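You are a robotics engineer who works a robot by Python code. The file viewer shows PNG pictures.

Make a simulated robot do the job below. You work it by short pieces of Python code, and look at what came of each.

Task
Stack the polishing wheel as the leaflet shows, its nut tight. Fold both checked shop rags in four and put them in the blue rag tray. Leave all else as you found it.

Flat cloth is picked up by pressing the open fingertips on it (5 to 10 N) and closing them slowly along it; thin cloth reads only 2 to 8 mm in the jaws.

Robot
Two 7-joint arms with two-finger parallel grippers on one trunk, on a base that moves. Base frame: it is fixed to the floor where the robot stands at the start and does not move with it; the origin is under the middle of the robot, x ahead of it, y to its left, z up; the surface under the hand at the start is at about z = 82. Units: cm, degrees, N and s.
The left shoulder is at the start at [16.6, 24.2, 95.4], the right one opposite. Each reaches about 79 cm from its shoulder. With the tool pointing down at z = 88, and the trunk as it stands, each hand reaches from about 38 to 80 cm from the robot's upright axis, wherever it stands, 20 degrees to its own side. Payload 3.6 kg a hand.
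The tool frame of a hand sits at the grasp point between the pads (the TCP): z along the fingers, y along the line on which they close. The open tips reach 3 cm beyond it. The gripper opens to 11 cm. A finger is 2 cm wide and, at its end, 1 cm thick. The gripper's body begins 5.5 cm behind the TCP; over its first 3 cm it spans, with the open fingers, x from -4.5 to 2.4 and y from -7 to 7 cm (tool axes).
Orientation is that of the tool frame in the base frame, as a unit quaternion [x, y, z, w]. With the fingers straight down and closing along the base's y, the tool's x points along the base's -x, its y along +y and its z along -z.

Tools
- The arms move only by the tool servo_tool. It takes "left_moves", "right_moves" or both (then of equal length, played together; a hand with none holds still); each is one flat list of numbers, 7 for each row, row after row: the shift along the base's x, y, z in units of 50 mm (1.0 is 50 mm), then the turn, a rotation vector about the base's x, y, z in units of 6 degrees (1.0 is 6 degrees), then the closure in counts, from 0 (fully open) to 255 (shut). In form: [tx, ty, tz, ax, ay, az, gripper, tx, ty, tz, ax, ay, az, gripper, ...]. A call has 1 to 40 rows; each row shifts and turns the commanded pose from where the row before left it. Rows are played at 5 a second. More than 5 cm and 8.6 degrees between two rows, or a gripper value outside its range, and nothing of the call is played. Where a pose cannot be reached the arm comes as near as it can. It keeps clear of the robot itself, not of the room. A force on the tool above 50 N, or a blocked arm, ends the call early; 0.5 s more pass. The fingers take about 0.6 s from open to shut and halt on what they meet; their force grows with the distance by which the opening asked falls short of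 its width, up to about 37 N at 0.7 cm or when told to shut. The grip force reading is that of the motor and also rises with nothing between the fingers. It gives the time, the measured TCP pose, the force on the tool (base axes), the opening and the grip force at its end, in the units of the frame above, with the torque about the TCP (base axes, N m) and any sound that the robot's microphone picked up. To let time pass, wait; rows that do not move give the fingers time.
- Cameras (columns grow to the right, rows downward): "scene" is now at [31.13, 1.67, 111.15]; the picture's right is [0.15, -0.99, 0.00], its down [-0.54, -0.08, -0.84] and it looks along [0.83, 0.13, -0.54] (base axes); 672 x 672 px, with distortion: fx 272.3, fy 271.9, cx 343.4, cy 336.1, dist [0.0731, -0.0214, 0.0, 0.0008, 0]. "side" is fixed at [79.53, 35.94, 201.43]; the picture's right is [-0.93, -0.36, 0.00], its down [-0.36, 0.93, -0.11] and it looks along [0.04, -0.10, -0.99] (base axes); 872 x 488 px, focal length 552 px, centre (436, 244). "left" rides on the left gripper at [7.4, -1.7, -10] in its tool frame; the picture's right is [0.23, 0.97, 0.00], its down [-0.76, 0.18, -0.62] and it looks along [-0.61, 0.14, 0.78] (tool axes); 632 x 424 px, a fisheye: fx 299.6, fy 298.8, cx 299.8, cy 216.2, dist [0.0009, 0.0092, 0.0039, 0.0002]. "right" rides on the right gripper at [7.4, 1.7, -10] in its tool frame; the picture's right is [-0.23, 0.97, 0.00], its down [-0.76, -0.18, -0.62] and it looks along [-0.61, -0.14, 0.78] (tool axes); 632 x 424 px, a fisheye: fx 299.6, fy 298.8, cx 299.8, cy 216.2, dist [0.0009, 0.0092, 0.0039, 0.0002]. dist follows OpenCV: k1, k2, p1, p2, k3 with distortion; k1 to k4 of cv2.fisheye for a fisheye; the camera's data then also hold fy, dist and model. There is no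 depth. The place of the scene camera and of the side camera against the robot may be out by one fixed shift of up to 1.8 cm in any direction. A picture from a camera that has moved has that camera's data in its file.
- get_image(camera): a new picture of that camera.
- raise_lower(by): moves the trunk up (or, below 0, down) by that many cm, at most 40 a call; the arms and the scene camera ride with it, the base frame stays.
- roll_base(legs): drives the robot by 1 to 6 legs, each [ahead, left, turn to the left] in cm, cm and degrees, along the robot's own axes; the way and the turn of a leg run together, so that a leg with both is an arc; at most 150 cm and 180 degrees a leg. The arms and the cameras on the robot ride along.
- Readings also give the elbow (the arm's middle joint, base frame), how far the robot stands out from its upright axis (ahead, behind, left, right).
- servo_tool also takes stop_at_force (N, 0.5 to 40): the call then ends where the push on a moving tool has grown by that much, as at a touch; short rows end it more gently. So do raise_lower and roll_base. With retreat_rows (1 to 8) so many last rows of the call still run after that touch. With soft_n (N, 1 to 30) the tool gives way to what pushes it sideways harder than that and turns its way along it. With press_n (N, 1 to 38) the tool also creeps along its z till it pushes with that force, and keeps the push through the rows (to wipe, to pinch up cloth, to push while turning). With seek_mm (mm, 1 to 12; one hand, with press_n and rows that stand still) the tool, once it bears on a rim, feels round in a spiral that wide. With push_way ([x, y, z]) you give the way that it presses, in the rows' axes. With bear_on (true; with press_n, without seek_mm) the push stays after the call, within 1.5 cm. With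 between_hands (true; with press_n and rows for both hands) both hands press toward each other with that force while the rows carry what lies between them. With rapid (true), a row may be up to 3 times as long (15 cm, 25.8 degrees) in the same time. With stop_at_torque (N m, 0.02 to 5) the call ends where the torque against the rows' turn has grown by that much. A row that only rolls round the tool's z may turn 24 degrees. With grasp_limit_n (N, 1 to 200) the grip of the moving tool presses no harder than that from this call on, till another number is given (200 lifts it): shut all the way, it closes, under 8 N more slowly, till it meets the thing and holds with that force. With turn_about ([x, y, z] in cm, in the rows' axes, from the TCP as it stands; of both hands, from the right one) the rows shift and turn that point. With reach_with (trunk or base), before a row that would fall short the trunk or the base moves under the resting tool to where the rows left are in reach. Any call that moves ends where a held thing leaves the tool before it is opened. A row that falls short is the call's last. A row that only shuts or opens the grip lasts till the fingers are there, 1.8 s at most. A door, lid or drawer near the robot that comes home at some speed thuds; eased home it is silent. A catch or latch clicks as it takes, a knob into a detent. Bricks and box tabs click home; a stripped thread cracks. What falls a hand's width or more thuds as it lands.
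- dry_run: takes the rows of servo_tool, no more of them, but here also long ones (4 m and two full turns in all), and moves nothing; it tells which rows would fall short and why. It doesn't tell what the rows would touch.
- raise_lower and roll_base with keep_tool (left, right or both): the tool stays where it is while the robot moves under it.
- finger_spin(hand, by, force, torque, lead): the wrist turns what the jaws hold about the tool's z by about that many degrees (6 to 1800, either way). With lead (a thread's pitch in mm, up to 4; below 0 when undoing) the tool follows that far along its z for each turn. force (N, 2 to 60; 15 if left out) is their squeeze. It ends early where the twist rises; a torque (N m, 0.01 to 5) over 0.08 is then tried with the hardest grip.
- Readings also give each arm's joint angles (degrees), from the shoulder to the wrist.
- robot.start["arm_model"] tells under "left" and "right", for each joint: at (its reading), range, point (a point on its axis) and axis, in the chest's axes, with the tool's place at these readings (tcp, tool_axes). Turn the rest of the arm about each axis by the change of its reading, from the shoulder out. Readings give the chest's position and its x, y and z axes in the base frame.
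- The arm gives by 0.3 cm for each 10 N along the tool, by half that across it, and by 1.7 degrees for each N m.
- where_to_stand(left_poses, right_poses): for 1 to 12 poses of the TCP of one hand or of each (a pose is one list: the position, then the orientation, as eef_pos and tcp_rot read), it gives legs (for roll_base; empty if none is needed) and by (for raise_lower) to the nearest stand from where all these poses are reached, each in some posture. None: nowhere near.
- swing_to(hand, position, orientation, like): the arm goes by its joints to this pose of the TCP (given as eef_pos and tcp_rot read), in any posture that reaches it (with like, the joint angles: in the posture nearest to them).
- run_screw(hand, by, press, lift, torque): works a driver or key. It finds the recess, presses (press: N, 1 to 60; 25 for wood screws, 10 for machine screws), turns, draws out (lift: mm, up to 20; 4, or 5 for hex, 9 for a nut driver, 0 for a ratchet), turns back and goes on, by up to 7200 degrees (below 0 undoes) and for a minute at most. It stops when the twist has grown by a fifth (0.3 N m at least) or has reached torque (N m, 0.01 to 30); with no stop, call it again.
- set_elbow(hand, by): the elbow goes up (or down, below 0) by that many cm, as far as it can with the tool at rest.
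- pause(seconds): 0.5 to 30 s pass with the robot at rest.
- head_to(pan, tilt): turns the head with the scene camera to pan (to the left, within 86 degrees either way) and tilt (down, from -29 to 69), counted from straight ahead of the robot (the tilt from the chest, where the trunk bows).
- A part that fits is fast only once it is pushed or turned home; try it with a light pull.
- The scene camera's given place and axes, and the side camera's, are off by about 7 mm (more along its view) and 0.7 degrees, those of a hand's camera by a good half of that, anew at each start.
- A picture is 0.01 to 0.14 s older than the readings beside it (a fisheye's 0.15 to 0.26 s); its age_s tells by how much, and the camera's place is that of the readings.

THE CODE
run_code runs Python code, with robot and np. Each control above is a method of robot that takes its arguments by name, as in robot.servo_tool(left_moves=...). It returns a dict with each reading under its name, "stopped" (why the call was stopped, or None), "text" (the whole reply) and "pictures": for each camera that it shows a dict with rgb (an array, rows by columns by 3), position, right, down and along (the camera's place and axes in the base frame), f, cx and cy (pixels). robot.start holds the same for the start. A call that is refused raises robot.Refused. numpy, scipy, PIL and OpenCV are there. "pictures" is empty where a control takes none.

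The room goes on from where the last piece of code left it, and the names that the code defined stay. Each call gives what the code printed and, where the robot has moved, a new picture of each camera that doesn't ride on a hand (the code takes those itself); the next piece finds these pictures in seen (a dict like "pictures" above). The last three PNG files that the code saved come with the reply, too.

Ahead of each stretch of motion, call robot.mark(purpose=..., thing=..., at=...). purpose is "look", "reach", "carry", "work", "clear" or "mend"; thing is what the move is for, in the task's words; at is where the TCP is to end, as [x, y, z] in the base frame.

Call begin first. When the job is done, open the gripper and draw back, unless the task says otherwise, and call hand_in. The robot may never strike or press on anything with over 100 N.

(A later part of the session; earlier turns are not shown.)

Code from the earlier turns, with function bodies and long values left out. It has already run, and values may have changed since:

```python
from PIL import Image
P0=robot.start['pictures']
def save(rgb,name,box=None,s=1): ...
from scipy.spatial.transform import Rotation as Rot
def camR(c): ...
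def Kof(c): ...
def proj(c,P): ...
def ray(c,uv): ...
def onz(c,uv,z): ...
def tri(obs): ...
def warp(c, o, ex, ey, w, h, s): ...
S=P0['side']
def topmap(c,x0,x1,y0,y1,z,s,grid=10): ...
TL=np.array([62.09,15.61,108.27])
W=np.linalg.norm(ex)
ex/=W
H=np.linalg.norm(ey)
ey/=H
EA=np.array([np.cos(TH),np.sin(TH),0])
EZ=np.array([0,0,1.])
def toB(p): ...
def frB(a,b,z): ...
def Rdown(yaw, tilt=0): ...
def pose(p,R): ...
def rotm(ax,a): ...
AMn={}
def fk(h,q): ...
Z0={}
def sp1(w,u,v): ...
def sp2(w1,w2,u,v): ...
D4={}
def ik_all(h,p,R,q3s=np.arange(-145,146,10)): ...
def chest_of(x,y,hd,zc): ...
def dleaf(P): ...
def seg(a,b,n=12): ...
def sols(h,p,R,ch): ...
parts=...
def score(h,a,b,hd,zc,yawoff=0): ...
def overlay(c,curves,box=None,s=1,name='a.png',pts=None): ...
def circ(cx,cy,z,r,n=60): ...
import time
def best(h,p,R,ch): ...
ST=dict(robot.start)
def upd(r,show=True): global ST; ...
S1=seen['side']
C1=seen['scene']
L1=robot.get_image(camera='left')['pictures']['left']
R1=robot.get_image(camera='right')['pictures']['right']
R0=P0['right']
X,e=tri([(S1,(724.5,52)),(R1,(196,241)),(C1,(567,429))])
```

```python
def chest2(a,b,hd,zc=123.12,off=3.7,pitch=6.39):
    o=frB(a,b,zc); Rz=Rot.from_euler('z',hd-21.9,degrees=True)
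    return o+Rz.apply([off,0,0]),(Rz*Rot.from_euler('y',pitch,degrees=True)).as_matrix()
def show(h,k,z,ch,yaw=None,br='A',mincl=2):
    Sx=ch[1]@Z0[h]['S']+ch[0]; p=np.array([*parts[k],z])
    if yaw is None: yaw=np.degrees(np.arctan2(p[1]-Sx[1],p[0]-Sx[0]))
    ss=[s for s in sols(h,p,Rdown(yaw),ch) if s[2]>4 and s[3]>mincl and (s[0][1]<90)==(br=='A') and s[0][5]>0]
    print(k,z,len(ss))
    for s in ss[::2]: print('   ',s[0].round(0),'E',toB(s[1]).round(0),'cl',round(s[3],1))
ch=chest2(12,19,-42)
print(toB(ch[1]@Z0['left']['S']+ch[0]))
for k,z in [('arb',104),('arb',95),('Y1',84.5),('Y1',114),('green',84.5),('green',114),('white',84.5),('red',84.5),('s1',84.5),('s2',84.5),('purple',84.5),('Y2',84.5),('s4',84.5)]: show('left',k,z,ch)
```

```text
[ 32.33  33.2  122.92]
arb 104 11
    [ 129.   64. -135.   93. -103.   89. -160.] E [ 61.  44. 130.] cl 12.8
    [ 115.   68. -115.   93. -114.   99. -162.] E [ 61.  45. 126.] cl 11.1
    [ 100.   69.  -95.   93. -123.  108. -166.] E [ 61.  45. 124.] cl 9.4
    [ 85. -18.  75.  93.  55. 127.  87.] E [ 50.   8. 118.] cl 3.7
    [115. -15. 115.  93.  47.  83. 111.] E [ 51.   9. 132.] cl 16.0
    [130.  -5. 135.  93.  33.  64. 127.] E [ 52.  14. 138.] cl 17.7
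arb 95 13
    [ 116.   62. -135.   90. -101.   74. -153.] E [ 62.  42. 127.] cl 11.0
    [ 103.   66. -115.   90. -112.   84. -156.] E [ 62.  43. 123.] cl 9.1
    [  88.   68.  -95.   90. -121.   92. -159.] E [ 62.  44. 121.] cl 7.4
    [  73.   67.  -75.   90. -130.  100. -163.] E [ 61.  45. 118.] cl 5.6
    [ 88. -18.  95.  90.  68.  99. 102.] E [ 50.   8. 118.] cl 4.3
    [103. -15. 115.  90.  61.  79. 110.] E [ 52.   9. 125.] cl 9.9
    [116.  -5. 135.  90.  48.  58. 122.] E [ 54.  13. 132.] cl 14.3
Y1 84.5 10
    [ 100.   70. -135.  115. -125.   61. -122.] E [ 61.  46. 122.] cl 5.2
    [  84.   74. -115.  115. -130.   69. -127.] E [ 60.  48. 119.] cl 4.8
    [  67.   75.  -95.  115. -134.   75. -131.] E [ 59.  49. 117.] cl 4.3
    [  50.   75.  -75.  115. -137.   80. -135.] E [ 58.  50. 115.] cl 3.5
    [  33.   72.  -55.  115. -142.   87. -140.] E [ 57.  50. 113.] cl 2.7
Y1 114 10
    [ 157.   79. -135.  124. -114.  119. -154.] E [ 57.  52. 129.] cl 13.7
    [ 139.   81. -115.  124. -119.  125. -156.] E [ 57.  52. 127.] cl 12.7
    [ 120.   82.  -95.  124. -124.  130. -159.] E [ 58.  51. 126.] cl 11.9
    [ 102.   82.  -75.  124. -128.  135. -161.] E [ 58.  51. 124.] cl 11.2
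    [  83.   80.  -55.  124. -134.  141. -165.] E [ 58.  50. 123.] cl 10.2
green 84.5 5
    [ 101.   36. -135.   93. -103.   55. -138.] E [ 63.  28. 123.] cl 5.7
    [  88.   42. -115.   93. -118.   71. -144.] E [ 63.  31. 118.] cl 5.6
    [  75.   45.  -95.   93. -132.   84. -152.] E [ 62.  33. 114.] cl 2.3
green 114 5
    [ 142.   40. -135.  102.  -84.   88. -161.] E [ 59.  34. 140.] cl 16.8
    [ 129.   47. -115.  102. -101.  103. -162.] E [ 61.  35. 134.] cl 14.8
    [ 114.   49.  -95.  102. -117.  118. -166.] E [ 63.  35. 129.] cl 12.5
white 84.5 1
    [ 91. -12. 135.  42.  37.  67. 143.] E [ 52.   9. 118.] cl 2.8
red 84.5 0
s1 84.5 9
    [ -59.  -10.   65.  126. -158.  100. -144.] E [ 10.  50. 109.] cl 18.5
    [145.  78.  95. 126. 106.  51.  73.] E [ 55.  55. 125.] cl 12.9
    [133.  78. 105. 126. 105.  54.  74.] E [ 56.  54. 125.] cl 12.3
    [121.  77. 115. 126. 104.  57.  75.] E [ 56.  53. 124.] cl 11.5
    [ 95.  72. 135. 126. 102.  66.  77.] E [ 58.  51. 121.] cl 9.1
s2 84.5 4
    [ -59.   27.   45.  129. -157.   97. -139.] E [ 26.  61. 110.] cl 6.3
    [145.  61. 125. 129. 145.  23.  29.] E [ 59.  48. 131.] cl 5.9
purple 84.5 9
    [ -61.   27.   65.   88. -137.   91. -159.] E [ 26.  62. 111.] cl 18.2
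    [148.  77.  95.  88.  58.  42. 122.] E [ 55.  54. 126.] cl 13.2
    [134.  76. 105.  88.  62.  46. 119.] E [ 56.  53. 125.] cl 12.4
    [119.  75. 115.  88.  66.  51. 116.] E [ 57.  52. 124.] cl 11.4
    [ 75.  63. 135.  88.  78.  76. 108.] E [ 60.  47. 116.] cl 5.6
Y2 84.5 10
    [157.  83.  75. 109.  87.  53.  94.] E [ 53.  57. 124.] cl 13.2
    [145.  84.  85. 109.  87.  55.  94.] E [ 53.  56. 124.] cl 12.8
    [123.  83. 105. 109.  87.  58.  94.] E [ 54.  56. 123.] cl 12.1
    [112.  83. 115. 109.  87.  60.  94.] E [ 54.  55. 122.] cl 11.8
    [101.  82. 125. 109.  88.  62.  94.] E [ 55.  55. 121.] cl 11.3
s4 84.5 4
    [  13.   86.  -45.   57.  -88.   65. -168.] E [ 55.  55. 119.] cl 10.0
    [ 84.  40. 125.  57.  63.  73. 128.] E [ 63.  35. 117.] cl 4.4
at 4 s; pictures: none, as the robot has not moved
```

```python
def swivel(Sx,E,Wt):
    n=(Wt-Sx)/np.linalg.norm(Wt-Sx); up=EZ-n*(n@EZ); up/=np.linalg.norm(up); lf=np.cross(up,n); e=E-Sx
    return np.degrees(np.arctan2(e@lf,e@up))   # 0 = up, +90 = to the left
def fam(h,p,R,ch,mg=4):
    Sx=ch[1]@Z0[h]['S']+ch[0]; Wt=np.asarray(p)-19*R.as_matrix()[:,2]; out=[]
    pc,Rc=ch
    for q,E,W_,m in ik_all(h,Rc.T@(np.asarray(p)-pc),Rc.T@R.as_matrix(),np.arange(-145,146,3)):
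        if m<mg: continue
        E=Rc@E+pc; cl=min(dleaf(seg(E,Wt)).min()-5,dleaf(seg(Sx,E)).min()-6)
        out.append(dict(q=q,E=E,sw=swivel(Sx,E,Wt),cl=cl,m=m))
    return out
for cfg in [(12,19,-42),(12,20,-55),(12,19,-50,128,2.4,4)]:
  ch=chest2(*cfg); Sx=ch[1]@Z0['left']['S']+ch[0]; print(cfg,toB(Sx))
  for k,z in [('arb',104),('arb',95),('Y1',84.5),('green',84.5),('white',84.5),('nut',84.5),('red',84.5),('red',112),('s1',84.5),('s2',84.5),('s2',112),('blue',84.5),('purple',84.5),('Y2',84.5),('s4',84.5)]:
    p=np.array([*parts[k],z]); yaw=np.degrees(np.arctan2(p[1]-Sx[1],p[0]-Sx[0]))-60
    f=[s for s in fam('left',p,Rdown(yaw),ch) if s['cl']>2.5 and s['q'][5]>0 and -30<s['sw']<130]
    A=sorted([s for s in f if s['q'][1]<90],key=lambda s:s['sw']); B=sorted([s for s in f if s['q'][1]>=90],key=lambda s:s['sw'])
    print('  ',k,z,*[f"{n}: sw {g[0]['sw']:.0f}..{g[-1]['sw']:.0f} cl {max(s['cl'] for s in g):.1f} mid {g[len(g)//2]['q'].round(0)}" for n,g in (('A',A),('B',B)) if g])
```

```text
(12, 19, -42) [ 32.33  33.2  122.92]
   arb 104 A: sw -28..113 cl 17.9 mid [  97.   69.  -91.   93. -125.  109.  134.] B: sw 30..77 cl 17.0 mid [-43. 121.  32.  93. -93.  82. 142.]
   arb 95 A: sw 59..104 cl 11.7 mid [  87.   68.  -94.   90. -121.   93.  141.] B: sw 27..61 cl 15.1 mid [-52. 128.  23.  90. -82.  60. 147.]
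   Y1 84.5 A: sw 77..88 cl 4.0 mid [  45.   74.  -70.  115. -138.   82.  164.] B: sw 22..39 cl 5.6 mid [ -58.  132.    8.  115. -110.   31. -162.]
   green 84.5 A: sw 48..85 cl 5.7 mid [  90.   42. -118.   93. -116.   69.  157.]
   white 84.5 A: sw 40..72 cl 5.3 mid [  88.   19. -124.   42.  -86.   71.  122.]
   nut 84.5 A: sw 53..109 cl 9.1 mid [  55.   76.  -76.   86. -120.   75.  149.] B: sw 0..32 cl 12.4 mid [-60. 131.  -1.  86. -48.  30. 143.]
   red 84.5
   red 112
   s1 84.5 A: sw 99..99 cl 18.5 mid [ -59.  -10.   65.  126. -158.  100.  156.] B: sw -29..-23 cl 17.0 mid [  32.  110. -139.  126.  119.   31.   -1.]
   s2 84.5 A: sw -29..-6 cl 6.2 mid [145.  61. 125. 129. 145.  23. -31.] B: sw -29..53 cl 6.2 mid [  31.  112. -100.  129. -147.   28. -117.]
   s2 112
   blue 84.5 A: sw -29..102 cl 17.3 mid [ -62.   11.   59.  119. -151.   95.  156.] B: sw -29..18 cl 17.3 mid [  12.  112. -109.  119.  116.   16.    3.]
   purple 84.5 A: sw 94..114 cl 18.2 mid [ -52.   24.   71.   88. -151.  102.  132.] B: sw -29..63 cl 18.5 mid [  21.  107. -121.   88.   32.   28.   83.]
   Y2 84.5 A: sw 97..110 cl 18.5 mid [ -54.   -5.   77.  109. -155.  104.  142.]
   s4 84.5 A: sw 43..119 cl 10.2 mid [ 24.  86. -58.  57. -86.  64. 132.]
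(12, 20, -55) [ 35.01  29.26 122.92]
   arb 104 A: sw -29..112 cl 16.4 mid [ -37.   88.   44.  103. -127.  111.  138.] B: sw 23..92 cl 16.2 mid [  76.   91.  -70.  103. -125.  109.  139.]
   arb 95 A: sw -25..99 cl 15.4 mid [  64.   89.  -73.  100. -120.   89.  148.] B: sw 7..78 cl 15.3 mid [ -27.   94.   14.  100. -114.   83.  151.]
   Y1 84.5 B: sw 5..50 cl 6.0 mid [ -40.  113.  -13.  122. -124.   35. -151.]
   green 84.5 A: sw 66..88 cl 6.3 mid [  75.   63. -100.  105. -129.   77.  160.]
   white 84.5 A: sw 43..87 cl 8.1 mid [  86.   45. -112.   65. -103.   71.  137.]
   nut 84.5 A: sw -28..97 cl 11.5 mid [ -49.   79.   26.   93. -119.   71.  156.] B: sw -21..65 cl 12.3 mid [  40.   94.  -76.   93. -103.   56.  162.]
   red 84.5
   red 112
   s1 84.5
   s2 84.5 A: sw -28..96 cl 6.2 mid [165.  70.  92. 127. 123.  31.  -6.] B: sw -28..19 cl 6.2 mid [   5.  110. -103.  127.  133.   24.  -17.]
   s2 112
   blue 84.5 A: sw 99..108 cl 16.5 mid [ -56.   -7.   74.  114. -155.  103.  146.]
   purple 84.5 A: sw 96..114 cl 16.0 mid [ -56.   12.   80.   80. -147.   99.  130.]
   Y2 84.5 A: sw 97..111 cl 16.5 mid [ -55.  -16.   86.  100. -151.  101.  140.]
   s4 84.5 A: sw -17..117 cl 9.5 mid [159.  81. 119.  59. -14.  45. 110.] B: sw -17..117 cl 9.6 mid [  32.   97. -100.   59.  -37.   47.  121.]
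(12, 19, -50, 128, 2.4, 4) [ 33.28  31.22 127.88]
   arb 104 A: sw -27..114 cl 20.9 mid [  77.   81.  -79.   96. -125.  101.  139.] B: sw 20..77 cl 20.5 mid [-38. 110.  20.  96. -99.  77. 147.]
   arb 95 A: sw 60..111 cl 14.7 mid [  64.   77.  -79.   91. -122.   85.  145.] B: sw 12..55 cl 18.5 mid [-53. 122.  11.  91. -79.  49. 152.]
   Y1 84.5 A: sw 81..85 cl 3.3 mid [  -0.   72.  -31.  111. -144.   78.  166.]
   green 84.5 A: sw 53..95 cl 5.9 mid [  71.   52. -103.   91. -127.   70.  157.]
   white 84.5 A: sw 38..97 cl 8.1 mid [  75.   29. -109.   42.  -99.   69.  124.]
   nut 84.5 A: sw 45..107 cl 12.2 mid [  36.   80.  -70.   82. -111.   61.  155.]
   red 84.5
   red 112
   s1 84.5 A: sw 92..100 cl 19.0 mid [ -58.  -16.   65.  116. -156.   90.  157.]
   s2 84.5 A: sw -28..94 cl 6.2 mid [144.  75. 119. 120. 142.  26. -25.] B: sw -28..22 cl 6.2 mid [-25. 103. -70. 120. 148.  24. -32.]
   s2 112
   blue 84.5 A: sw 95..105 cl 17.3 mid [ -57.    1.   62.  109. -155.   93.  151.] B: sw -29..-25 cl 16.0 mid [  32.  101. -139.  109.  106.   26.   17.]
   purple 84.5 A: sw 90..114 cl 19.6 mid [ -53.   19.   71.   76. -147.   92.  132.] B: sw 46..46 cl 20.2 mid [  96.  141. -142.   76.  -88.   47.  153.]
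   Y2 84.5 A: sw 95..110 cl 21.1 mid [ -55.  -10.   77.   98. -152.   93.  143.]
   s4 84.5 A: sw 14..122 cl 11.1 mid [ -1.  83. -52.  46. -62.  55. 125.]
at 4 s; pictures: none, as the robot has not moved
```

```python
def chest3(a,b,hd,zc):
    pit=max(0,6.39-(zc-123.12)*0.666); return chest2(a,b,hd,zc,35.2*np.sin(np.radians(pit)),pit)
def famq(h,p,ch,mincl):
    # any yaw: joint 7 is ignored
    pc,Rc=ch; Sx=Rc@Z0[h]['S']+pc; Wt=np.asarray(p)+[0,0,19]; out=[]
    old=AMn[h]['rng'][6].copy(); AMn[h]['rng'][6]=[-999,999]
    try: ss=ik_all(h,Rc.T@(np.asarray(p)-pc),Rc.T@Rdown(0).as_matrix(),np.arange(-140,141,10))
    finally: AMn[h]['rng'][6]=old
    for q,E,W_,m in ss:
        if m<5: continue
        E=Rc@E+pc; cl=min(dleaf(seg(E,Wt)).min()-5,dleaf(seg(Sx,E)).min()-6)
        if cl>mincl: out.append(dict(q=q,E=E,sw=swivel(Sx,E,Wt),cl=cl,m=m))
    return out
keys=['arb','Y1','green','white','nut','red','s1','s2','s3','blue','purple','Y2','s4']
print(keys)
t0=time.time()
for h,bs,hds in (('left',(16,20),(-20,-30,-40)),('right',(32,38,44),(35,45,55,65))):
  for b in bs:
    for hd in hds:
      for zc in (123.1,130):
        ch=chest3(12.5,b,hd,zc); row=[]
        for k in keys:
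            f=famq(h,[*parts[k],95 if k=='arb' else 84.5],ch,3.0)
            row.append(len(set((round(s['q'][2]),s['q'][1]<90) for s in f)))
        print(h,b,hd,zc,row)
print(time.time()-t0)
```

```text
['arb', 'Y1', 'green', 'white', 'nut', 'red', 's1', 's2', 's3', 'blue', 'purple', 'Y2', 's4']
left 16 -20 123.1 [7, 3, 2, 0, 11, 0, 15, 15, 24, 11, 15, 12, 16]
left 16 -20 130 [11, 2, 0, 0, 8, 21, 22, 19, 19, 22, 29, 20, 0]
left 16 -30 123.1 [10, 4, 4, 0, 13, 0, 16, 15, 15, 13, 13, 14, 18]
left 16 -30 130 [13, 4, 3, 0, 12, 18, 20, 18, 21, 20, 21, 18, 0]
left 16 -40 123.1 [17, 9, 5, 5, 18, 17, 16, 14, 13, 14, 14, 15, 20]
left 16 -40 130 [17, 7, 6, 0, 15, 18, 18, 18, 18, 20, 20, 22, 29]
left 20 -20 123.1 [7, 3, 0, 0, 11, 0, 15, 21, 22, 15, 15, 13, 20]
left 20 -20 130 [16, 2, 0, 0, 6, 19, 21, 19, 19, 22, 26, 22, 0]
left 20 -30 123.1 [9, 5, 4, 0, 14, 0, 17, 15, 15, 14, 13, 14, 21]
left 20 -30 130 [12, 4, 0, 0, 13, 20, 21, 21, 21, 20, 21, 20, 0]
left 20 -40 123.1 [14, 9, 4, 2, 16, 0, 16, 13, 12, 15, 14, 16, 22]
left 20 -40 130 [18, 7, 6, 0, 15, 18, 19, 18, 18, 20, 20, 18, 22]
right 32 35 123.1 [19, 5, 2, 20, 8, 2, 2, 0, 1, 2, 0, 0, 0]
right 32 35 130 [16, 4, 2, 12, 10, 4, 4, 0, 0, 4, 0, 0, 0]
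right 32 45 123.1 [24, 15, 5, 13, 10, 1, 3, 0, 4, 3, 5, 3, 0]
right 32 45 130 [22, 8, 13, 18, 12, 3, 5, 0, 2, 4, 0, 7, 0]
right 32 55 123.1 [12, 13, 8, 9, 20, 1, 3, 0, 5, 4, 4, 5, 9]
right 32 55 130 [18, 15, 14, 15, 15, 3, 6, 0, 5, 5, 18, 7, 0]
right 32 65 123.1 [6, 10, 12, 12, 15, 1, 3, 0, 7, 5, 6, 5, 13]
right 32 65 130 [13, 14, 15, 15, 18, 2, 6, 1, 8, 6, 11, 6, 17]
right 38 35 123.1 [21, 5, 4, 21, 8, 1, 4, 0, 3, 3, 3, 1, 0]
right 38 35 130 [17, 3, 2, 12, 11, 4, 5, 0, 1, 4, 0, 7, 0]
right 38 45 123.1 [19, 11, 7, 10, 15, 2, 4, 0, 4, 3, 4, 5, 9]
right 38 45 130 [25, 10, 11, 17, 13, 3, 5, 0, 3, 5, 13, 6, 0]
right 38 55 123.1 [9, 11, 10, 12, 19, 2, 3, 0, 6, 4, 5, 5, 14]
right 38 55 130 [17, 14, 14, 19, 17, 3, 6, 0, 6, 7, 9, 6, 17]
right 38 65 123.1 [3, 11, 12, 15, 12, 0, 4, 0, 12, 4, 7, 5, 17]
right 38 65 130 [9, 14, 15, 20, 20, 3, 7, 1, 9, 7, 10, 7, 19]
right 44 35 123.1 [25, 3, 3, 12, 10, 1, 3, 0, 3, 4, 5, 2, 9]
right 44 35 130 [20, 2, 2, 8, 11, 3, 6, 0, 2, 5, 12, 7, 0]
right 44 45 123.1 [12, 7, 6, 14, 20, 0, 3, 0, 5, 3, 6, 4, 14]
right 44 45 130 [18, 14, 11, 14, 14, 3, 6, 0, 4, 6, 9, 6, 0]
right 44 55 123.1 [7, 9, 11, 15, 17, 0, 4, 0, 9, 4, 7, 5, 17]
right 44 55 130 [13, 14, 15, 21, 19, 4, 6, 0, 8, 7, 8, 7, 19]
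right 44 65 123.1 [4, 11, 14, 18, 13, 0, 4, 0, 18, 5, 8, 6, 23]
right 44 65 130 [8, 14, 16, 0, 16, 3, 7, 1, 13, 9, 10, 8, 21]
6.981903314590454
at 4 s; pictures: none, as the robot has not moved
```

```python
print(D4['left'][[0,20,40,60,80,240,260,270,278,288]])
for b in (16,18):
  for hd in (-40,-45,-50):
    for zc in (127,130,133):
        ch=chest3(12.5,b,hd,zc); Sx=ch[1]@Z0['left']['S']+ch[0]; row={}
        for k,z in [('white',84.5),('s4',84.5),('red',84.5),('red',92),('s2',95),('Y1',114)]:
            row[k+str(int(z))]=round(float(np.linalg.norm(np.array([*parts[k],z+19])-Sx)),1)
        cl={k:round(max([s['cl'] for s in famq('left',[*parts[k],84.5],ch,-9)]+[-9]),1) for k in ('Y1','green','white')}
        print(b,hd,zc,toB(Sx),row,{k:float(v) for k,v in cl.items()})
```

```text
[60.   60.28 60.1  59.47 58.38 35.11 30.72 28.44 26.57 24.2 ]
16 -40 127 [ 31.29  31.77 126.88] {'white84': 59.5, 's484': 58.4, 'red84': 29.7, 'red92': 24.3, 's295': 29.1, 'Y1114': 33.1} {'Y1': 5.1, 'green': 5.4, 'white': 4.8}
16 -40 130 [ 30.35  32.56 129.95] {'white84': 61.9, 's484': 60.2, 'red84': 32.1, 'red92': 26.2, 's295': 30.8, 'Y1114': 33.7} {'Y1': 5.1, 'green': 5.0, 'white': -9.0}
16 -40 133 [ 29.5   33.27 133.01] {'white84': 64.2, 's484': 62.0, 'red84': 34.6, 'red92': 28.4, 's295': 32.7, 'Y1114': 34.6} {'Y1': 5.1, 'green': 4.5, 'white': -9.0}
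16 -45 127 [ 32.59  30.08 126.88] {'white84': 57.6, 's484': 58.1, 'red84': 30.4, 'red92': 25.1, 's295': 29.3, 'Y1114': 31.4} {'Y1': 5.3, 'green': 5.8, 'white': 7.9}
16 -45 130 [ 31.73  30.94 129.95] {'white84': 60.0, 's484': 59.7, 'red84': 32.5, 'red92': 26.8, 's295': 30.8, 'Y1114': 32.0} {'Y1': 5.4, 'green': 5.4, 'white': 4.6}
16 -45 133 [ 30.94  31.73 133.01] {'white84': 62.4, 's484': 61.4, 'red84': 34.9, 'red92': 28.8, 's295': 32.5, 'Y1114': 32.8} {'Y1': 5.3, 'green': 5.0, 'white': -9.0}
16 -50 127 [ 33.74  28.27 126.88] {'white84': 55.8, 's484': 58.0, 'red84': 31.2, 'red92': 26.1, 's295': 29.7, 'Y1114': 30.0} {'Y1': 5.3, 'green': 6.0, 'white': 9.5}
16 -50 130 [ 32.96  29.21 129.95] {'white84': 58.2, 's484': 59.5, 'red84': 33.2, 'red92': 27.6, 's295': 31.0, 'Y1114': 30.5} {'Y1': 5.5, 'green': 5.7, 'white': 8.9}
16 -50 133 [ 32.24  30.06 133.01] {'white84': 60.6, 's484': 61.1, 'red84': 35.4, 'red92': 29.4, 's295': 32.6, 'Y1114': 31.2} {'Y1': 5.5, 'green': 5.5, 'white': -9.0}
18 -40 127 [ 31.29  33.77 126.88] {'white84': 60.6, 's484': 57.7, 'red84': 28.7, 'red92': 23.0, 's295': 28.0, 'Y1114': 33.6} {'Y1': 5.3, 'green': 5.3, 'white': -9.0}
18 -40 130 [ 30.35  34.56 129.95] {'white84': 63.0, 's484': 59.5, 'red84': 31.1, 'red92': 25.1, 's295': 29.8, 'Y1114': 34.3} {'Y1': 5.3, 'green': 4.8, 'white': -9.0}
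18 -40 133 [ 29.5   35.27 133.01] {'white84': 65.3, 's484': 61.3, 'red84': 33.7, 'red92': 27.4, 's295': 31.8, 'Y1114': 35.2} {'Y1': 5.1, 'green': 4.2, 'white': -9.0}
18 -45 127 [ 32.59  32.08 126.88] {'white84': 58.7, 's484': 57.2, 'red84': 29.2, 'red92': 23.7, 's295': 28.0, 'Y1114': 31.9} {'Y1': 5.5, 'green': 5.7, 'white': 6.5}
18 -45 130 [ 31.73  32.94 129.95] {'white84': 61.1, 's484': 58.9, 'red84': 31.5, 'red92': 25.5, 's295': 29.6, 'Y1114': 32.5} {'Y1': 5.5, 'green': 5.3, 'white': -9.0}
18 -45 133 [ 30.94  33.73 133.01] {'white84': 63.5, 's484': 60.7, 'red84': 34.0, 'red92': 27.7, 's295': 31.5, 'Y1114': 33.4} {'Y1': 5.4, 'green': 4.8, 'white': -9.0}
18 -50 127 [ 33.74  30.27 126.88] {'white84': 56.9, 's484': 57.1, 'red84': 30.0, 'red92': 24.6, 's295': 28.4, 'Y1114': 30.4} {'Y1': 5.6, 'green': 6.0, 'white': 8.8}
18 -50 130 [ 32.96  31.21 129.95] {'white84': 59.3, 's484': 58.6, 'red84': 32.1, 'red92': 26.3, 's295': 29.8, 'Y1114': 30.9} {'Y1': 5.6, 'green': 5.7, 'white': 7.1}
18 -50 133 [ 32.24  32.06 133.01] {'white84': 61.6, 's484': 60.3, 'red84': 34.4, 'red92': 28.2, 's295': 31.5, 'Y1114': 31.7} {'Y1': 5.6, 'green': 5.3, 'white': -9.0}
at 4 s; pictures: none, as the robot has not moved
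```

```python
def bright(c,g=0.6):
    c=dict(c); c['rgb']=(255*(np.asarray(c['rgb'])/255.)**g).astype(np.uint8); return c
overlay(bright(S1),[circ(.37,-.25,4,27),circ(.37,-.25,12,27),circ(.37,-.25,20,22)],(600,190,800,380),6)
for uv,z in [((627,341),4),((652,351),4),((630,333),10),((719,220),10),((728,226),10),((719,220),15)]:
    p=onz(S1,uv,z)[0]; print(uv,p,np.hypot(*p[:2]).round(1),np.degrees(np.arctan2(p[1],p[0])).round(0))
```

```text
(627, 341) [12.2  23.33  4.  ] 26.3 62.0
(652, 351) [ 2.86 23.46  4.  ] 23.6 83.0
(630, 333) [14.16 20.78 10.  ] 25.1 56.0
(719, 220) [ -2.29 -27.49  10.  ] 27.6 -95.0
(728, 226) [ -5.88 -26.59  10.  ] 27.2 -102.0
(719, 220) [ -0.16 -25.83  15.  ] 25.8 -90.0
at 4 s; pictures: a.png
```

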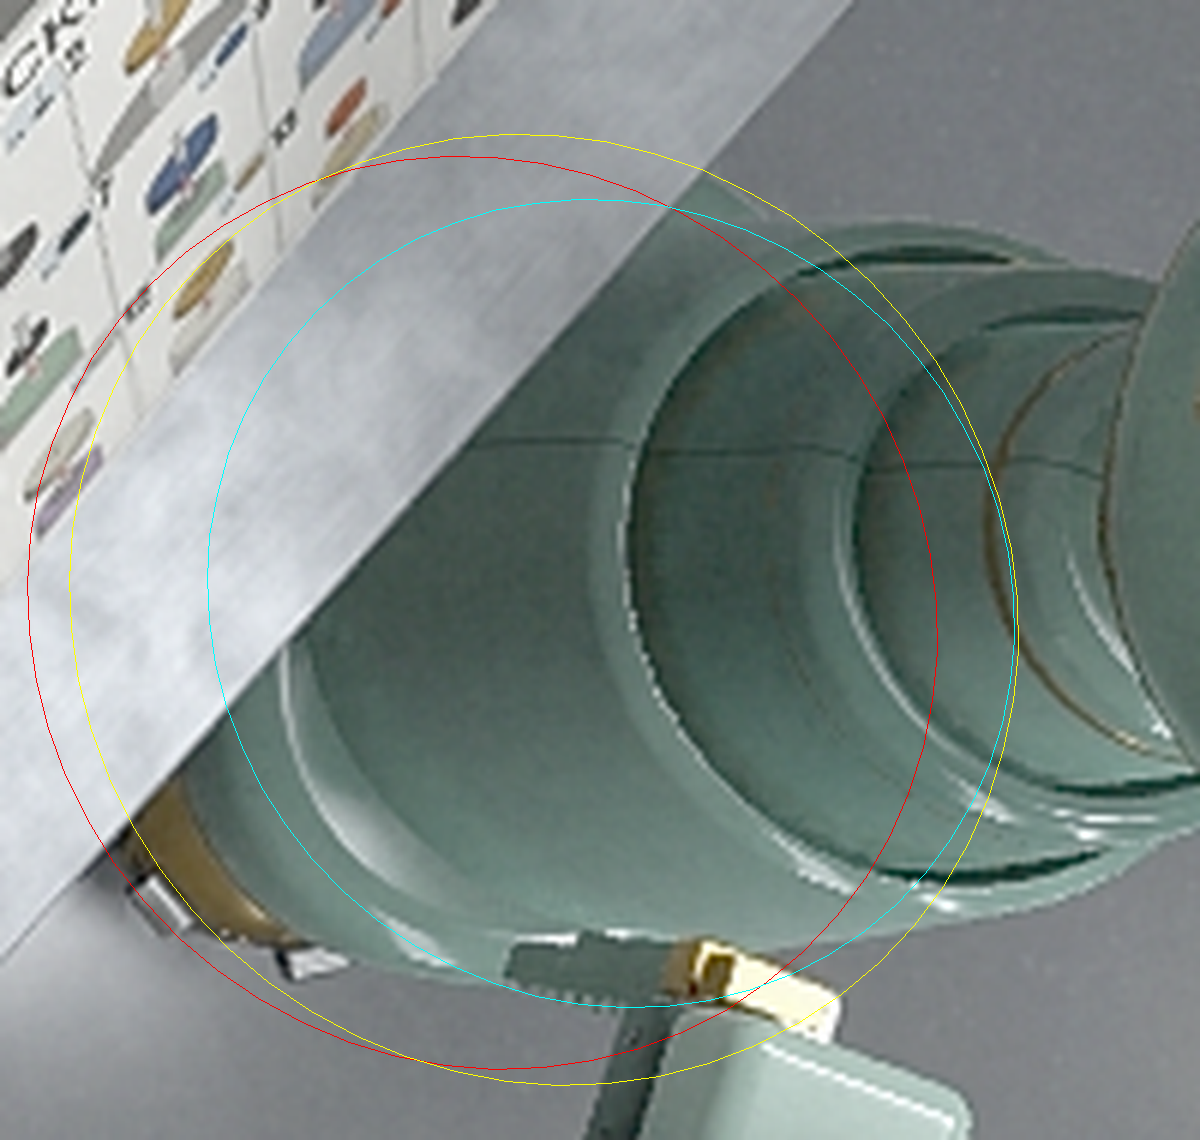

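```python
def leg_to(x,y,hd):
    x0,y0,h0=ST['robot x, y, heading']; th=np.radians(hd-h0)
    d=Rot.from_euler('z',-np.radians(h0)-th/2).apply([x-x0,y-y0,0])/np.sinc(th/2/np.pi)
    return [round(float(d[0]),1),round(float(d[1]),1),round(float(hd-h0),1)]
o=frB(12.3,17,0); lg=leg_to(o[0],o[1],-21.9-47); print(o,lg)
robot.mark(purpose='reach',thing='yellow flange',at=[67.5,-16,128])
r=upd(robot.roll_base(legs=[lg]))
print(toB([*ST['robot x, y, heading'][:2],0]),ST['robot x, y, heading'][2]+21.9)
L2=robot.get_image(camera='left')['pictures']['left']; save(L2['rgb'],'a.png',None,2)
```

```text
[17.75 11.19  0.  ] [8.4, 20.5, -69.1]
time: 7.5
left_eef_pos: [67.43, -15.34, 128.06]
left_tcp_rot: [0.559, 0.829, 0.001, -0.003]
left_contact_force: [0.1, 0.0, 0.2]
left_moment: [0.0, -0.01, 0.01]
left_grip_width: 11.02
left_gripper_force: 0.1
left_joint angles: [-10.5, 140.8, 22.4, 89.9, -76.0, 107.0, 163.4]
left_elbow: [63.21, 13.33, 146.0]
right_eef_pos: [22.81, -22.37, 123.55]
right_tcp_rot: [0.558, 0.83, -0.004, 0.001]
right_contact_force: [0.0, 0.1, 0.0]
right_moment: [-0.02, 0.0, -0.01]
right_grip_width: 11.02
right_gripper_force: 0.1
right_joint angles: [129.6, 27.7, -87.7, 113.5, -94.7, 115.7, -131.3]
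right_elbow: [-4.99, -29.41, 138.89]
trunk travel left (down, up): [-34.5, 41.9]
robot x, y, heading: [17.68, 11.88, -68.0]
stands out: [49.0, 29.0, 50.0, 42.0]
chest position: [18.89, 8.19, 123.11]
chest axes: [[0.3683, -0.9231, -0.111], [0.9288, 0.3706, -0.0003], [0.0414, -0.103, 0.9938]]
head pan, tilt: [8.6, 32.7]
[11.97 17.62  0.  ] -46.1
at 8 s; pictures: scene, side, a.png
```

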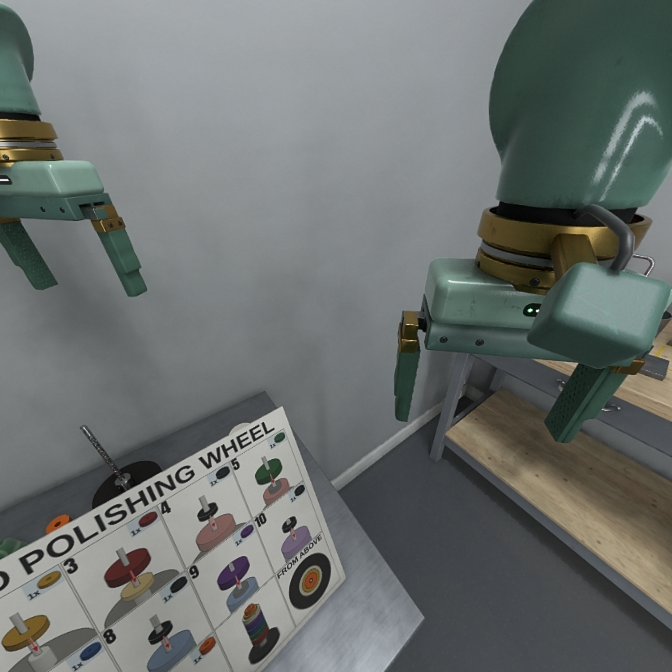

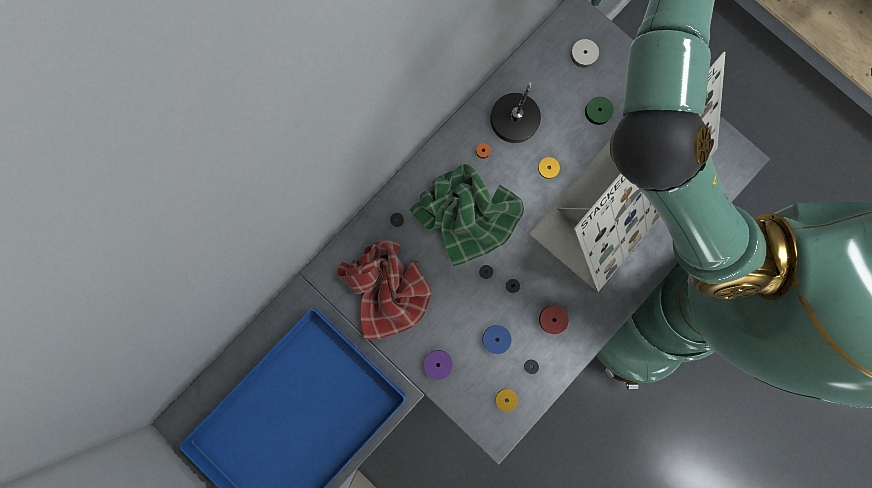

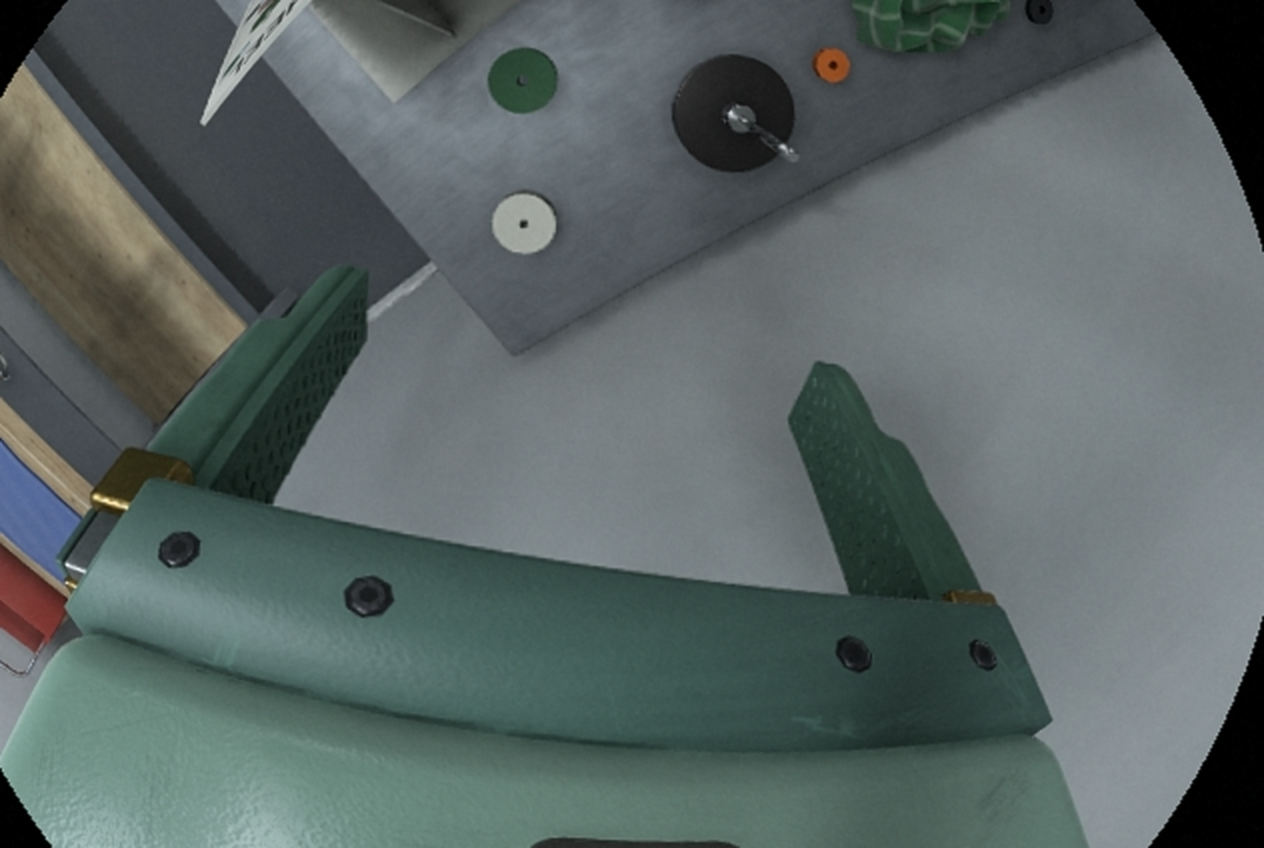

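```python
robot.mark(purpose='reach',thing='yellow flange',at=[67.4,-15.3,133.5])
r=upd(robot.raise_lower(by=5.5),False)
robot.mark(purpose='look',thing='polishing wheel parts',at=[67.4,-15.3,133.5])
r=upd(robot.head_to(pan=62,tilt=45))
def chest(): return np.array(ST['chest position']),Rot.from_matrix(np.array(ST['chest axes']).T).as_matrix()
ch=chest(); Sx=ch[1]@Z0['left']['S']+ch[0]; print(toB(Sx))
L3=robot.get_image(camera='left')['pictures']['left']
for n,uv,z in [('green',(260.5,40),82.5),('white',(261.5,111.8),82.5),('nut',(416.3,32.5),82.6),('tip',(396.5,78),100.8),('s4',(520.5,5),82)]:
    print(n,onz(L2,uv,z)[0])
for n,uv,z in [('green',(599.7,109.3),82.5),('white',(585.3,51.7),82.5),('nut',(483.3,150),82.6),('tip',(530.2,83.3),100.8),('s4',(396.7,219.3),82)]:
    print(n,onz(S,uv,z)[0])
```

```text
time: 10.4
left_eef_pos: [67.41, -15.31, 133.58]
left_tcp_rot: [0.558, 0.83, 0.001, -0.003]
left_contact_force: [-0.3, 0.1, 0.0]
left_moment: [-0.02, -0.03, 0.0]
left_grip_width: 11.02
left_gripper_force: 0.0
left_joint angles: [-13.3, 146.7, 16.3, 86.7, -67.8, 102.3, 160.3]
left_elbow: [60.7, 12.79, 153.0]
right_eef_pos: [22.73, -22.39, 129.05]
right_tcp_rot: [0.558, 0.83, -0.004, 0.001]
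right_contact_force: [0.0, 0.1, -0.1]
right_moment: [-0.02, 0.0, 0.0]
right_grip_width: 11.02
right_gripper_force: 0.1
right_joint angles: [128.0, 27.4, -89.9, 111.2, -94.8, 114.9, -133.7]
right_elbow: [-5.39, -28.1, 144.69]
trunk travel left (down, up): [-40.0, 36.4]
robot x, y, heading: [17.68, 11.88, -68.0]
stands out: [49.0, 29.0, 48.0, 42.0]
chest position: [18.35, 9.44, 128.65]
chest axes: [[0.3696, -0.9263, -0.0733], [0.9288, 0.3706, -0.0001], [0.0273, -0.0681, 0.9973]]
head pan, tilt: [61.9, 44.9]
[ 32.31  30.89 128.52]
green [ 59.89 -16.61  82.5 ]
white [ 67.63 -28.28  82.5 ]
nut [81.08  1.88 82.6 ]
tip [ 77.19  -7.95 100.8 ]
s4 [93.47 23.64 82.  ]
green [ 61.12 -17.68  82.5 ]
white [ 68.57 -29.2   82.5 ]
nut [82.05  0.37 82.6 ]
tip [ 77.92  -9.51 100.8 ]
s4 [94.28 21.55 82.  ]
at 10 s; pictures: scene, side
```

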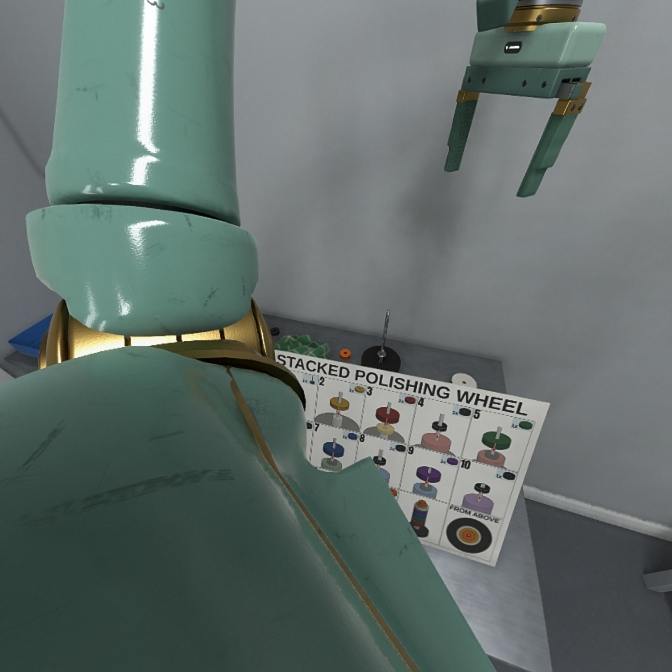

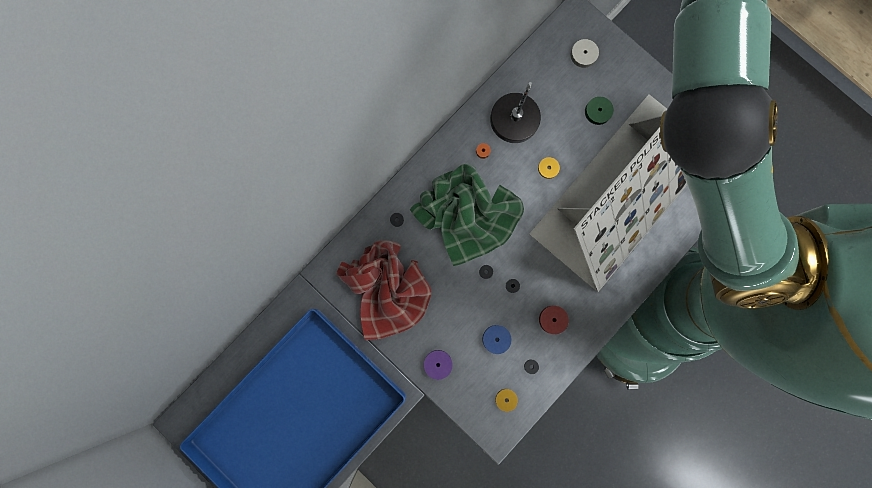

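```python
C3=seen['scene']
X,e=tri([(L2,(101.3,62)),(C3,(549.5,401.5))]); print('leaf TR',X,toB(X),e)
X,e=tri([(L2,(396.5,78)),(C3,(387.5,310))]); print('tip',X,toB(X),e)
X,e=tri([(L2,(416.3,32.5)),(C3,(345,352))]); print('nut',X,toB(X),e)
X,e=tri([(L2,(261.5,111.8)),(C3,(464,379.5))]); print('white',X,toB(X),e)
OFF=np.array([-1.0,1.4]); parts0=dict(parts); parts={k:tuple(np.array(v)+OFF) for k,v in parts0.items()}
LF_O=TL+np.array([-0.6,0.6,0])
def listfam(k,z,yawB,step=3,lo=-40,hi=130,p=None):
    p=np.array([*parts[k],z]) if p is None else p
    f=[s for s in fam('left',p,Rdown(yawB-21.9),chest(),3) if lo<s['sw']<hi]
    print(k,z,yawB)
    for sg in (1,-1):
      for br in (True,False):
        g=sorted([s for s in f if (s['q'][1]<90)==br and s['q'][5]*sg>0],key=lambda s:s['q'][2])
        for s in g[::step]: print('   ',s['q'].round(0),'sw %.0f cl %.1f'%(s['sw'],s['cl']),toB(s['E']).round(0))
listfam('Y1',84.5,-90,5); listfam('Y1',100,-90,7); listfam('arb',105,-90,8); listfam('arb',96,-90,8)
```

```text
leaf TR [ 46.83 -23.46 108.74] [ 52.2   -4.3  108.74] [0.29, 0.29]
tip [ 76.27  -8.36 102.66] [ 73.89  20.69 102.66] [0.4, 0.4]
nut [79.97  0.97 85.27] [73.84 30.73 85.27] [0.43, 0.43]
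white [ 67.22 -27.77  85.29] [72.73 -0.7  85.29] [0.47, 0.47]
Y1 84.5 -90
    [  76.   76. -121.  111. -132.   55.  169.] sw 59 cl 4.7 [ 60.  45. 124.]
    [  63.   78. -106.  111. -134.   59.  165.] sw 63 cl 4.5 [ 59.  46. 123.]
    [  49.   78.  -91.  111. -136.   62.  163.] sw 66 cl 4.3 [ 59.  47. 122.]
    [  36.   78.  -76.  111. -138.   65.  160.] sw 70 cl 4.0 [ 58.  47. 121.]
    [  23.   77.  -61.  111. -140.   69.  157.] sw 73 cl 3.7 [ 57.  48. 120.]
    [  11.   74.  -46.  111. -142.   73.  153.] sw 78 cl 3.0 [ 56.  49. 118.]
    [  -0.   70.  -31.  111. -147.   79.  147.] sw 85 cl 1.8 [ 54.  50. 116.]
    [  -9.   62.  -16.  111. -154.   89.  137.] sw 97 cl -0.1 [ 51.  50. 113.]
    [  93.   72. -142.  111.   76.  -48.   20.] sw 51 cl 5.0 [ 61.  43. 126.]
    [  81.   76. -127.  111.   77.  -54.   18.] sw 57 cl 4.8 [ 60.  45. 124.]
    [  68.   77. -112.  111.   77.  -58.   17.] sw 61 cl 4.6 [ 59.  46. 123.]
    [ 55.  78. -97. 111.  78. -61.  16.] sw 65 cl 4.4 [ 59.  46. 122.]
    [ 42.  78. -82. 111.  78. -64.  16.] sw 68 cl 4.1 [ 58.  47. 121.]
    [ 29.  77. -67. 111.  78. -67.  15.] sw 72 cl 3.8 [ 57.  48. 120.]
    [ 16.  75. -52. 111.  78. -71.  14.] sw 76 cl 3.3 [ 56.  49. 119.]
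    [  4.  72. -37. 111.  78. -76.  13.] sw 82 cl 2.4 [ 55.  49. 117.]
    [ -6.  66. -22. 111.  78. -85.  11.] sw 92 cl 0.7 [ 53.  50. 114.]
    [-12.  53.  -7. 111.  78. -98.   7.] sw 107 cl -1.4 [ 49.  50. 110.]
Y1 100 -90
    [ -19.   69.   14.  129. -150.  116.  129.] sw 102 cl 6.7 [ 53.  52. 118.]
    [ -46.   84.   32.  129. -133.   93.  145.] sw 84 cl 9.6 [ 55.  52. 126.]
    [128.   1. 143. 129.  79.  34.  16.] sw -31 cl 9.6 [ 53.  13. 144.]
    [ 127.   95. -142.  129. -132.   92.  146.] sw 83 cl 9.6 [ 55.  52. 126.]
    [ 105.   93. -121.  129. -130.   89.  148.] sw 80 cl 9.6 [ 56.  52. 127.]
    [  83.   93. -100.  129. -129.   87.  149.] sw 79 cl 9.6 [ 56.  52. 128.]
    [  62.   93.  -79.  129. -128.   86.  150.] sw 78 cl 9.6 [ 56.  52. 128.]
    [  40.   93.  -58.  129. -127.   84.  150.] sw 76 cl 9.6 [ 56.  51. 129.]
    [  18.   95.  -37.  129. -125.   81.  152.] sw 74 cl 9.6 [ 56.  51. 130.]
    [  -9.  104.  -16.  129. -117.   69.  158.] sw 63 cl 9.6 [ 57.  49. 134.]
    [ -19.   69.   14.  129.  107. -116.   26.] sw 102 cl 6.7 [ 53.  52. 118.]
    [-43.  84.  29. 129. 103. -94.  21.] sw 85 cl 9.6 [ 55.  52. 125.]
    [ 125.   -3.  140.  129.  -79.  -40. -145.] sw -37 cl 9.6 [ 52.  11. 143.]
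    [ 127.   95. -142.  129.  103.  -92.   21.] sw 83 cl 9.6 [ 55.  52. 126.]
    [ 105.   93. -121.  129.  103.  -89.   20.] sw 80 cl 9.6 [ 56.  52. 127.]
    [  83.   93. -100.  129.  103.  -87.   20.] sw 79 cl 9.6 [ 56.  52. 128.]
    [ 62.  93. -79. 129. 102. -86.  20.] sw 78 cl 9.6 [ 56.  52. 128.]
    [ 40.  93. -58. 129. 102. -84.  19.] sw 76 cl 9.6 [ 56.  51. 129.]
    [ 18.  95. -37. 129. 102. -81.  19.] sw 74 cl 9.6 [ 56.  51. 130.]
    [ -4. 100. -19. 129. 101. -74.  17.] sw 67 cl 9.6 [ 57.  50. 133.]
arb 105 -90
    [ 130.   75. -142.   99. -108.   86.  130.] sw 72 cl 16.7 [ 60.  45. 133.]
    [ 111.   79. -118.   99. -116.   94.  127.] sw 80 cl 15.2 [ 60.  45. 130.]
    [  91.   80.  -94.   99. -122.   99.  125.] sw 85 cl 13.9 [ 60.  46. 128.]
    [  70.   79.  -70.   99. -128.  105.  122.] sw 91 cl 12.8 [ 60.  46. 126.]
    [  50.   76.  -46.   99. -136.  112.  118.] sw 97 cl 11.0 [ 59.  46. 123.]
    [  33.   69.  -22.   99. -151.  126.  108.] sw 109 cl 7.7 [ 59.  45. 119.]
    [-35. 143. -13.  99. -43.  42. 117.] sw 18 cl 21.3 [ 58.  31. 146.]
    [-34. 118.  11.  99. -89.  68. 133.] sw 53 cl 19.4 [ 60.  41. 138.]
    [ -48.  106.   35.   99. -107.   84.  130.] sw 71 cl 16.9 [ 60.  44. 133.]
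    [ 130.   75. -142.   99.  122.  -86.   -0.] sw 72 cl 16.7 [ 60.  45. 133.]
    [ 111.   79. -118.   99.  120.  -94.    3.] sw 80 cl 15.2 [ 60.  45. 130.]
    [ 91.  80. -94.  99. 119. -99.   6.] sw 85 cl 13.9 [ 60.  46. 128.]
    [  70.   79.  -70.   99.  118. -105.    8.] sw 91 cl 12.8 [ 60.  46. 126.]
    [  50.   76.  -46.   99.  118. -112.   11.] sw 97 cl 11.0 [ 59.  46. 123.]
    [  33.   69.  -22.   99.  118. -126.   17.] sw 109 cl 7.7 [ 59.  45. 119.]
    [ 127.    4.  137.   99. -115.  -52. -101.] sw -34 cl 21.4 [ 54.  14. 143.]
    [-35. 143. -13.  99. 159. -42. -41.] sw 18 cl 21.3 [ 58.  31. 146.]
    [-34. 118.  11.  99. 128. -68. -10.] sw 53 cl 19.4 [ 60.  41. 138.]
    [-48. 106.  35.  99. 122. -84.  -1.] sw 71 cl 16.9 [ 60.  44. 133.]
arb 96 -90
    [ 114.   70. -142.   93. -102.   66.  137.] sw 60 cl 15.6 [ 62.  42. 131.]
    [  96.   74. -118.   93. -112.   76.  134.] sw 71 cl 13.7 [ 61.  43. 128.]
    [  77.   76.  -94.   93. -119.   83.  131.] sw 78 cl 12.1 [ 61.  44. 125.]
    [  57.   75.  -70.   93. -126.   89.  128.] sw 85 cl 10.5 [ 60.  45. 123.]
    [  39.   72.  -46.   93. -135.   98.  123.] sw 94 cl 8.4 [ 59.  45. 120.]
    [  24.   63.  -22.   93. -151.  112.  113.] sw 108 cl 4.4 [ 57.  44. 115.]
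    [-52. 144. -10.  93. -32.  29. 115.] sw 11 cl 18.5 [ 61.  28. 140.]
    [-53. 121.  14.  93. -83.  51. 138.] sw 43 cl 17.9 [ 62.  38. 135.]
    [ 114.   70. -142.   93.  114.  -66.   -7.] sw 60 cl 15.6 [ 62.  42. 131.]
    [  96.   74. -118.   93.  110.  -76.   -3.] sw 71 cl 13.7 [ 61.  43. 128.]
    [ 77.  76. -94.  93. 108. -83.  -1.] sw 78 cl 12.1 [ 61.  44. 125.]
    [ 57.  75. -70.  93. 106. -89.   1.] sw 85 cl 10.5 [ 60.  45. 123.]
    [ 39.  72. -46.  93. 104. -98.   3.] sw 94 cl 8.4 [ 59.  45. 120.]
    [  24.   63.  -22.   93.  102. -112.    6.] sw 108 cl 4.4 [ 57.  44. 115.]
    [ 115.    8.  143.   93. -109.  -43. -109.] sw -33 cl 17.2 [ 57.  14. 137.]
    [-52. 140.  -7.  93. 154. -32. -43.] sw 15 cl 18.5 [ 62.  29. 140.]
    [-55. 119.  17.  93. 121. -53. -14.] sw 46 cl 17.6 [ 62.  38. 134.]
at 10 s; pictures: none, as the robot has not moved
```

```python
def boxpts(x,y,z,n=4):
    return np.array([[i,j,k] for i in np.linspace(*x,n) for j in np.linspace(*y,n+2) for k in np.linspace(*z,n)])
def handpts(h,w=11):
    cy=-1.7 if h=='left' else 1.7
    P=[boxpts((-2.6,2.6),(-7,7),(-10.5,-5.5)),boxpts((-4.5,0),(-2,2),(-9.5,-5.5),2),boxpts((5,10),(cy-2.5,cy+2.5),(-14,-7.5),3)]
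    for s in(-1,1): P.append(boxpts((-1,1),(s*w/2,s*(w/2+1.6)),(-5.5,3),3))
    t=np.linspace(0,2*np.pi,12)
    for z in(-11,-14,-17): P.append(np.stack([4.6*np.cos(t),4.6*np.sin(t),np.full(12,z)],1))
    return np.vstack(P)
ARB=np.array([77.0,-8.1,101.0]); ZT=81.5
def darb(P):
    P=np.atleast_2d(P); return np.linalg.norm(P-np.c_[np.full(len(P),ARB[0]),np.full(len(P),ARB[1]),np.clip(P[:,2],82,ARB[2])],axis=1)-.5
def fkw(h,q):
    pc,Rc=chest(); p,R,pts,ax=fk(h,q); return Rc@p+pc,Rc@R,pts@Rc.T+pc
def clear(h,q,w=11):
    p,R,pts=fkw(h,q); HP=handpts(h,w)@R.T+p
    return dict(hl=dleaf(HP).min(),al=min(dleaf(seg(pts[3],pts[5])).min()-5,dleaf(seg(pts[1],pts[3])).min()-6),arb=darb(HP).min(),wall=86-max((HP@EA).max(),pts[5]@EA+5),z=HP[:,2].min())
def pathcheck(h,q0,q1,w=11,n=11,verbose=True):
    out=[]
    for t in np.linspace(0,1,n):
        q=np.array(q0)*(1-t)+np.array(q1)*t; p,R,pts=fkw(h,q); c=clear(h,q,w); out.append(c)
        if verbose: print('  ',toB(p).round(1),'tilt %.0f'%np.degrees(np.arccos(-R[2,2])),' '.join('%s %.1f'%kv for kv in c.items()))
    return {k:round(float(min(c[k] for c in out)),1) for k in out[0]}
def nearest(h,p,R,like):
    f=fam(h,np.asarray(p,float),R,chest(),2); return min(f,key=lambda s:np.linalg.norm(s['q']-np.array(like)))['q']
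def J(h='left'): return np.array(ST[h+'_joint angles'])
def POS(h='left'): return np.array(ST[h+'_eef_pos'])
def ORI(h='left'): return Rot.from_quat(ST[h+'_tcp_rot'])
def RB(yawB,tilt=0): return Rdown(yawB-21.9,tilt)
pY=np.array([*parts['Y1'],0]); print(toB(pY))
tg=frB(64,25,108); q1=nearest('left',tg,RB(-90),[40,98,-50,129,-125,95,145]); print(q1)
print(pathcheck('left',J(),q1))
tg2=frB(63,25,96); q2=nearest('left',tg2,RB(-90),[50,88,-75,125,-128,80,150]); print(q2)
print(pathcheck('left',J(),q2))
```

```text
[61.33 24.65  0.  ]
[  43.33   97.44  -46.    126.52 -118.99   97.55  138.05]
   [ 68.2  11.  133.6] tilt 0 hl 24.6 al 21.7 arb 29.5 wall 10.9 z 130.6
   [ 70.   16.2 132.5] tilt 2 hl 24.4 al 21.7 arb 28.2 wall 9.3 z 129.2
   [ 71.1  20.9 130.6] tilt 3 hl 23.5 al 21.7 arb 26.6 wall 8.3 z 127.3
   [ 71.5  24.8 128.2] tilt 4 hl 21.8 al 21.7 arb 24.1 wall 7.8 z 124.7
   [ 71.4  27.8 125.3] tilt 4 hl 19.5 al 21.7 arb 21.6 wall 7.7 z 121.8
   [ 70.8  29.7 122. ] tilt 4 hl 16.9 al 21.6 arb 19.3 wall 8.0 z 118.7
   [ 69.9  30.6 118.7] tilt 4 hl 14.1 al 21.3 arb 17.4 wall 8.6 z 115.5
   [ 68.8  30.4 115.5] tilt 4 hl 11.4 al 20.7 arb 15.3 wall 9.6 z 112.4
   [ 67.4  29.3 112.5] tilt 3 hl 9.0 al 19.7 arb 11.9 wall 10.9 z 109.4
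   [ 65.8  27.5 110. ] tilt 2 hl 7.3 al 18.5 arb 8.4 wall 12.7 z 106.9
   [ 64.  25. 108.] tilt 0 hl 5.5 al 17.1 arb 5.4 wall 14.9 z 105.0
{'hl': 5.5, 'al': 17.1, 'arb': 5.4, 'wall': 7.7, 'z': 105.0}
[  49.21   89.84  -73.    122.45 -128.37   78.9   149.89]
   [ 68.2  11.  133.6] tilt 0 hl 24.6 al 21.7 arb 29.5 wall 10.9 z 130.6
   [ 71.5  17.6 131.8] tilt 3 hl 24.8 al 21.7 arb 27.7 wall 8.1 z 128.5
   [ 73.6  23.8 129. ] tilt 5 hl 24.0 al 21.7 arb 24.4 wall 6.3 z 125.4
   [ 74.5  28.8 125.2] tilt 6 hl 22.3 al 21.7 arb 20.4 wall 5.3 z 121.5
   [ 74.5  32.5 120.7] tilt 7 hl 19.8 al 21.7 arb 16.9 wall 5.2 z 116.9
   [ 73.7  34.7 115.8] tilt 7 hl 17.2 al 21.4 arb 14.2 wall 5.6 z 112.0
   [ 72.3  35.2 110.8] tilt 7 hl 15.0 al 20.6 arb 12.6 wall 6.6 z 107.2
   [ 70.5  34.2 106.1] tilt 6 hl 12.5 al 19.4 arb 12.3 wall 8.0 z 102.7
   [ 68.4  32.  101.9] tilt 5 hl 9.8 al 15.9 arb 9.0 wall 10.1 z 98.7
   [65.8 28.8 98.5] tilt 3 hl 7.3 al 12.2 arb 6.4 wall 12.7 z 95.5
   [63. 25. 96.] tilt 0 hl 4.8 al 8.4 arb 4.2 wall 15.9 z 93.0
{'hl': 4.8, 'al': 8.4, 'arb': 4.2, 'wall': 5.2, 'z': 93.0}
at 10 s; pictures: none, as the robot has not moved
```

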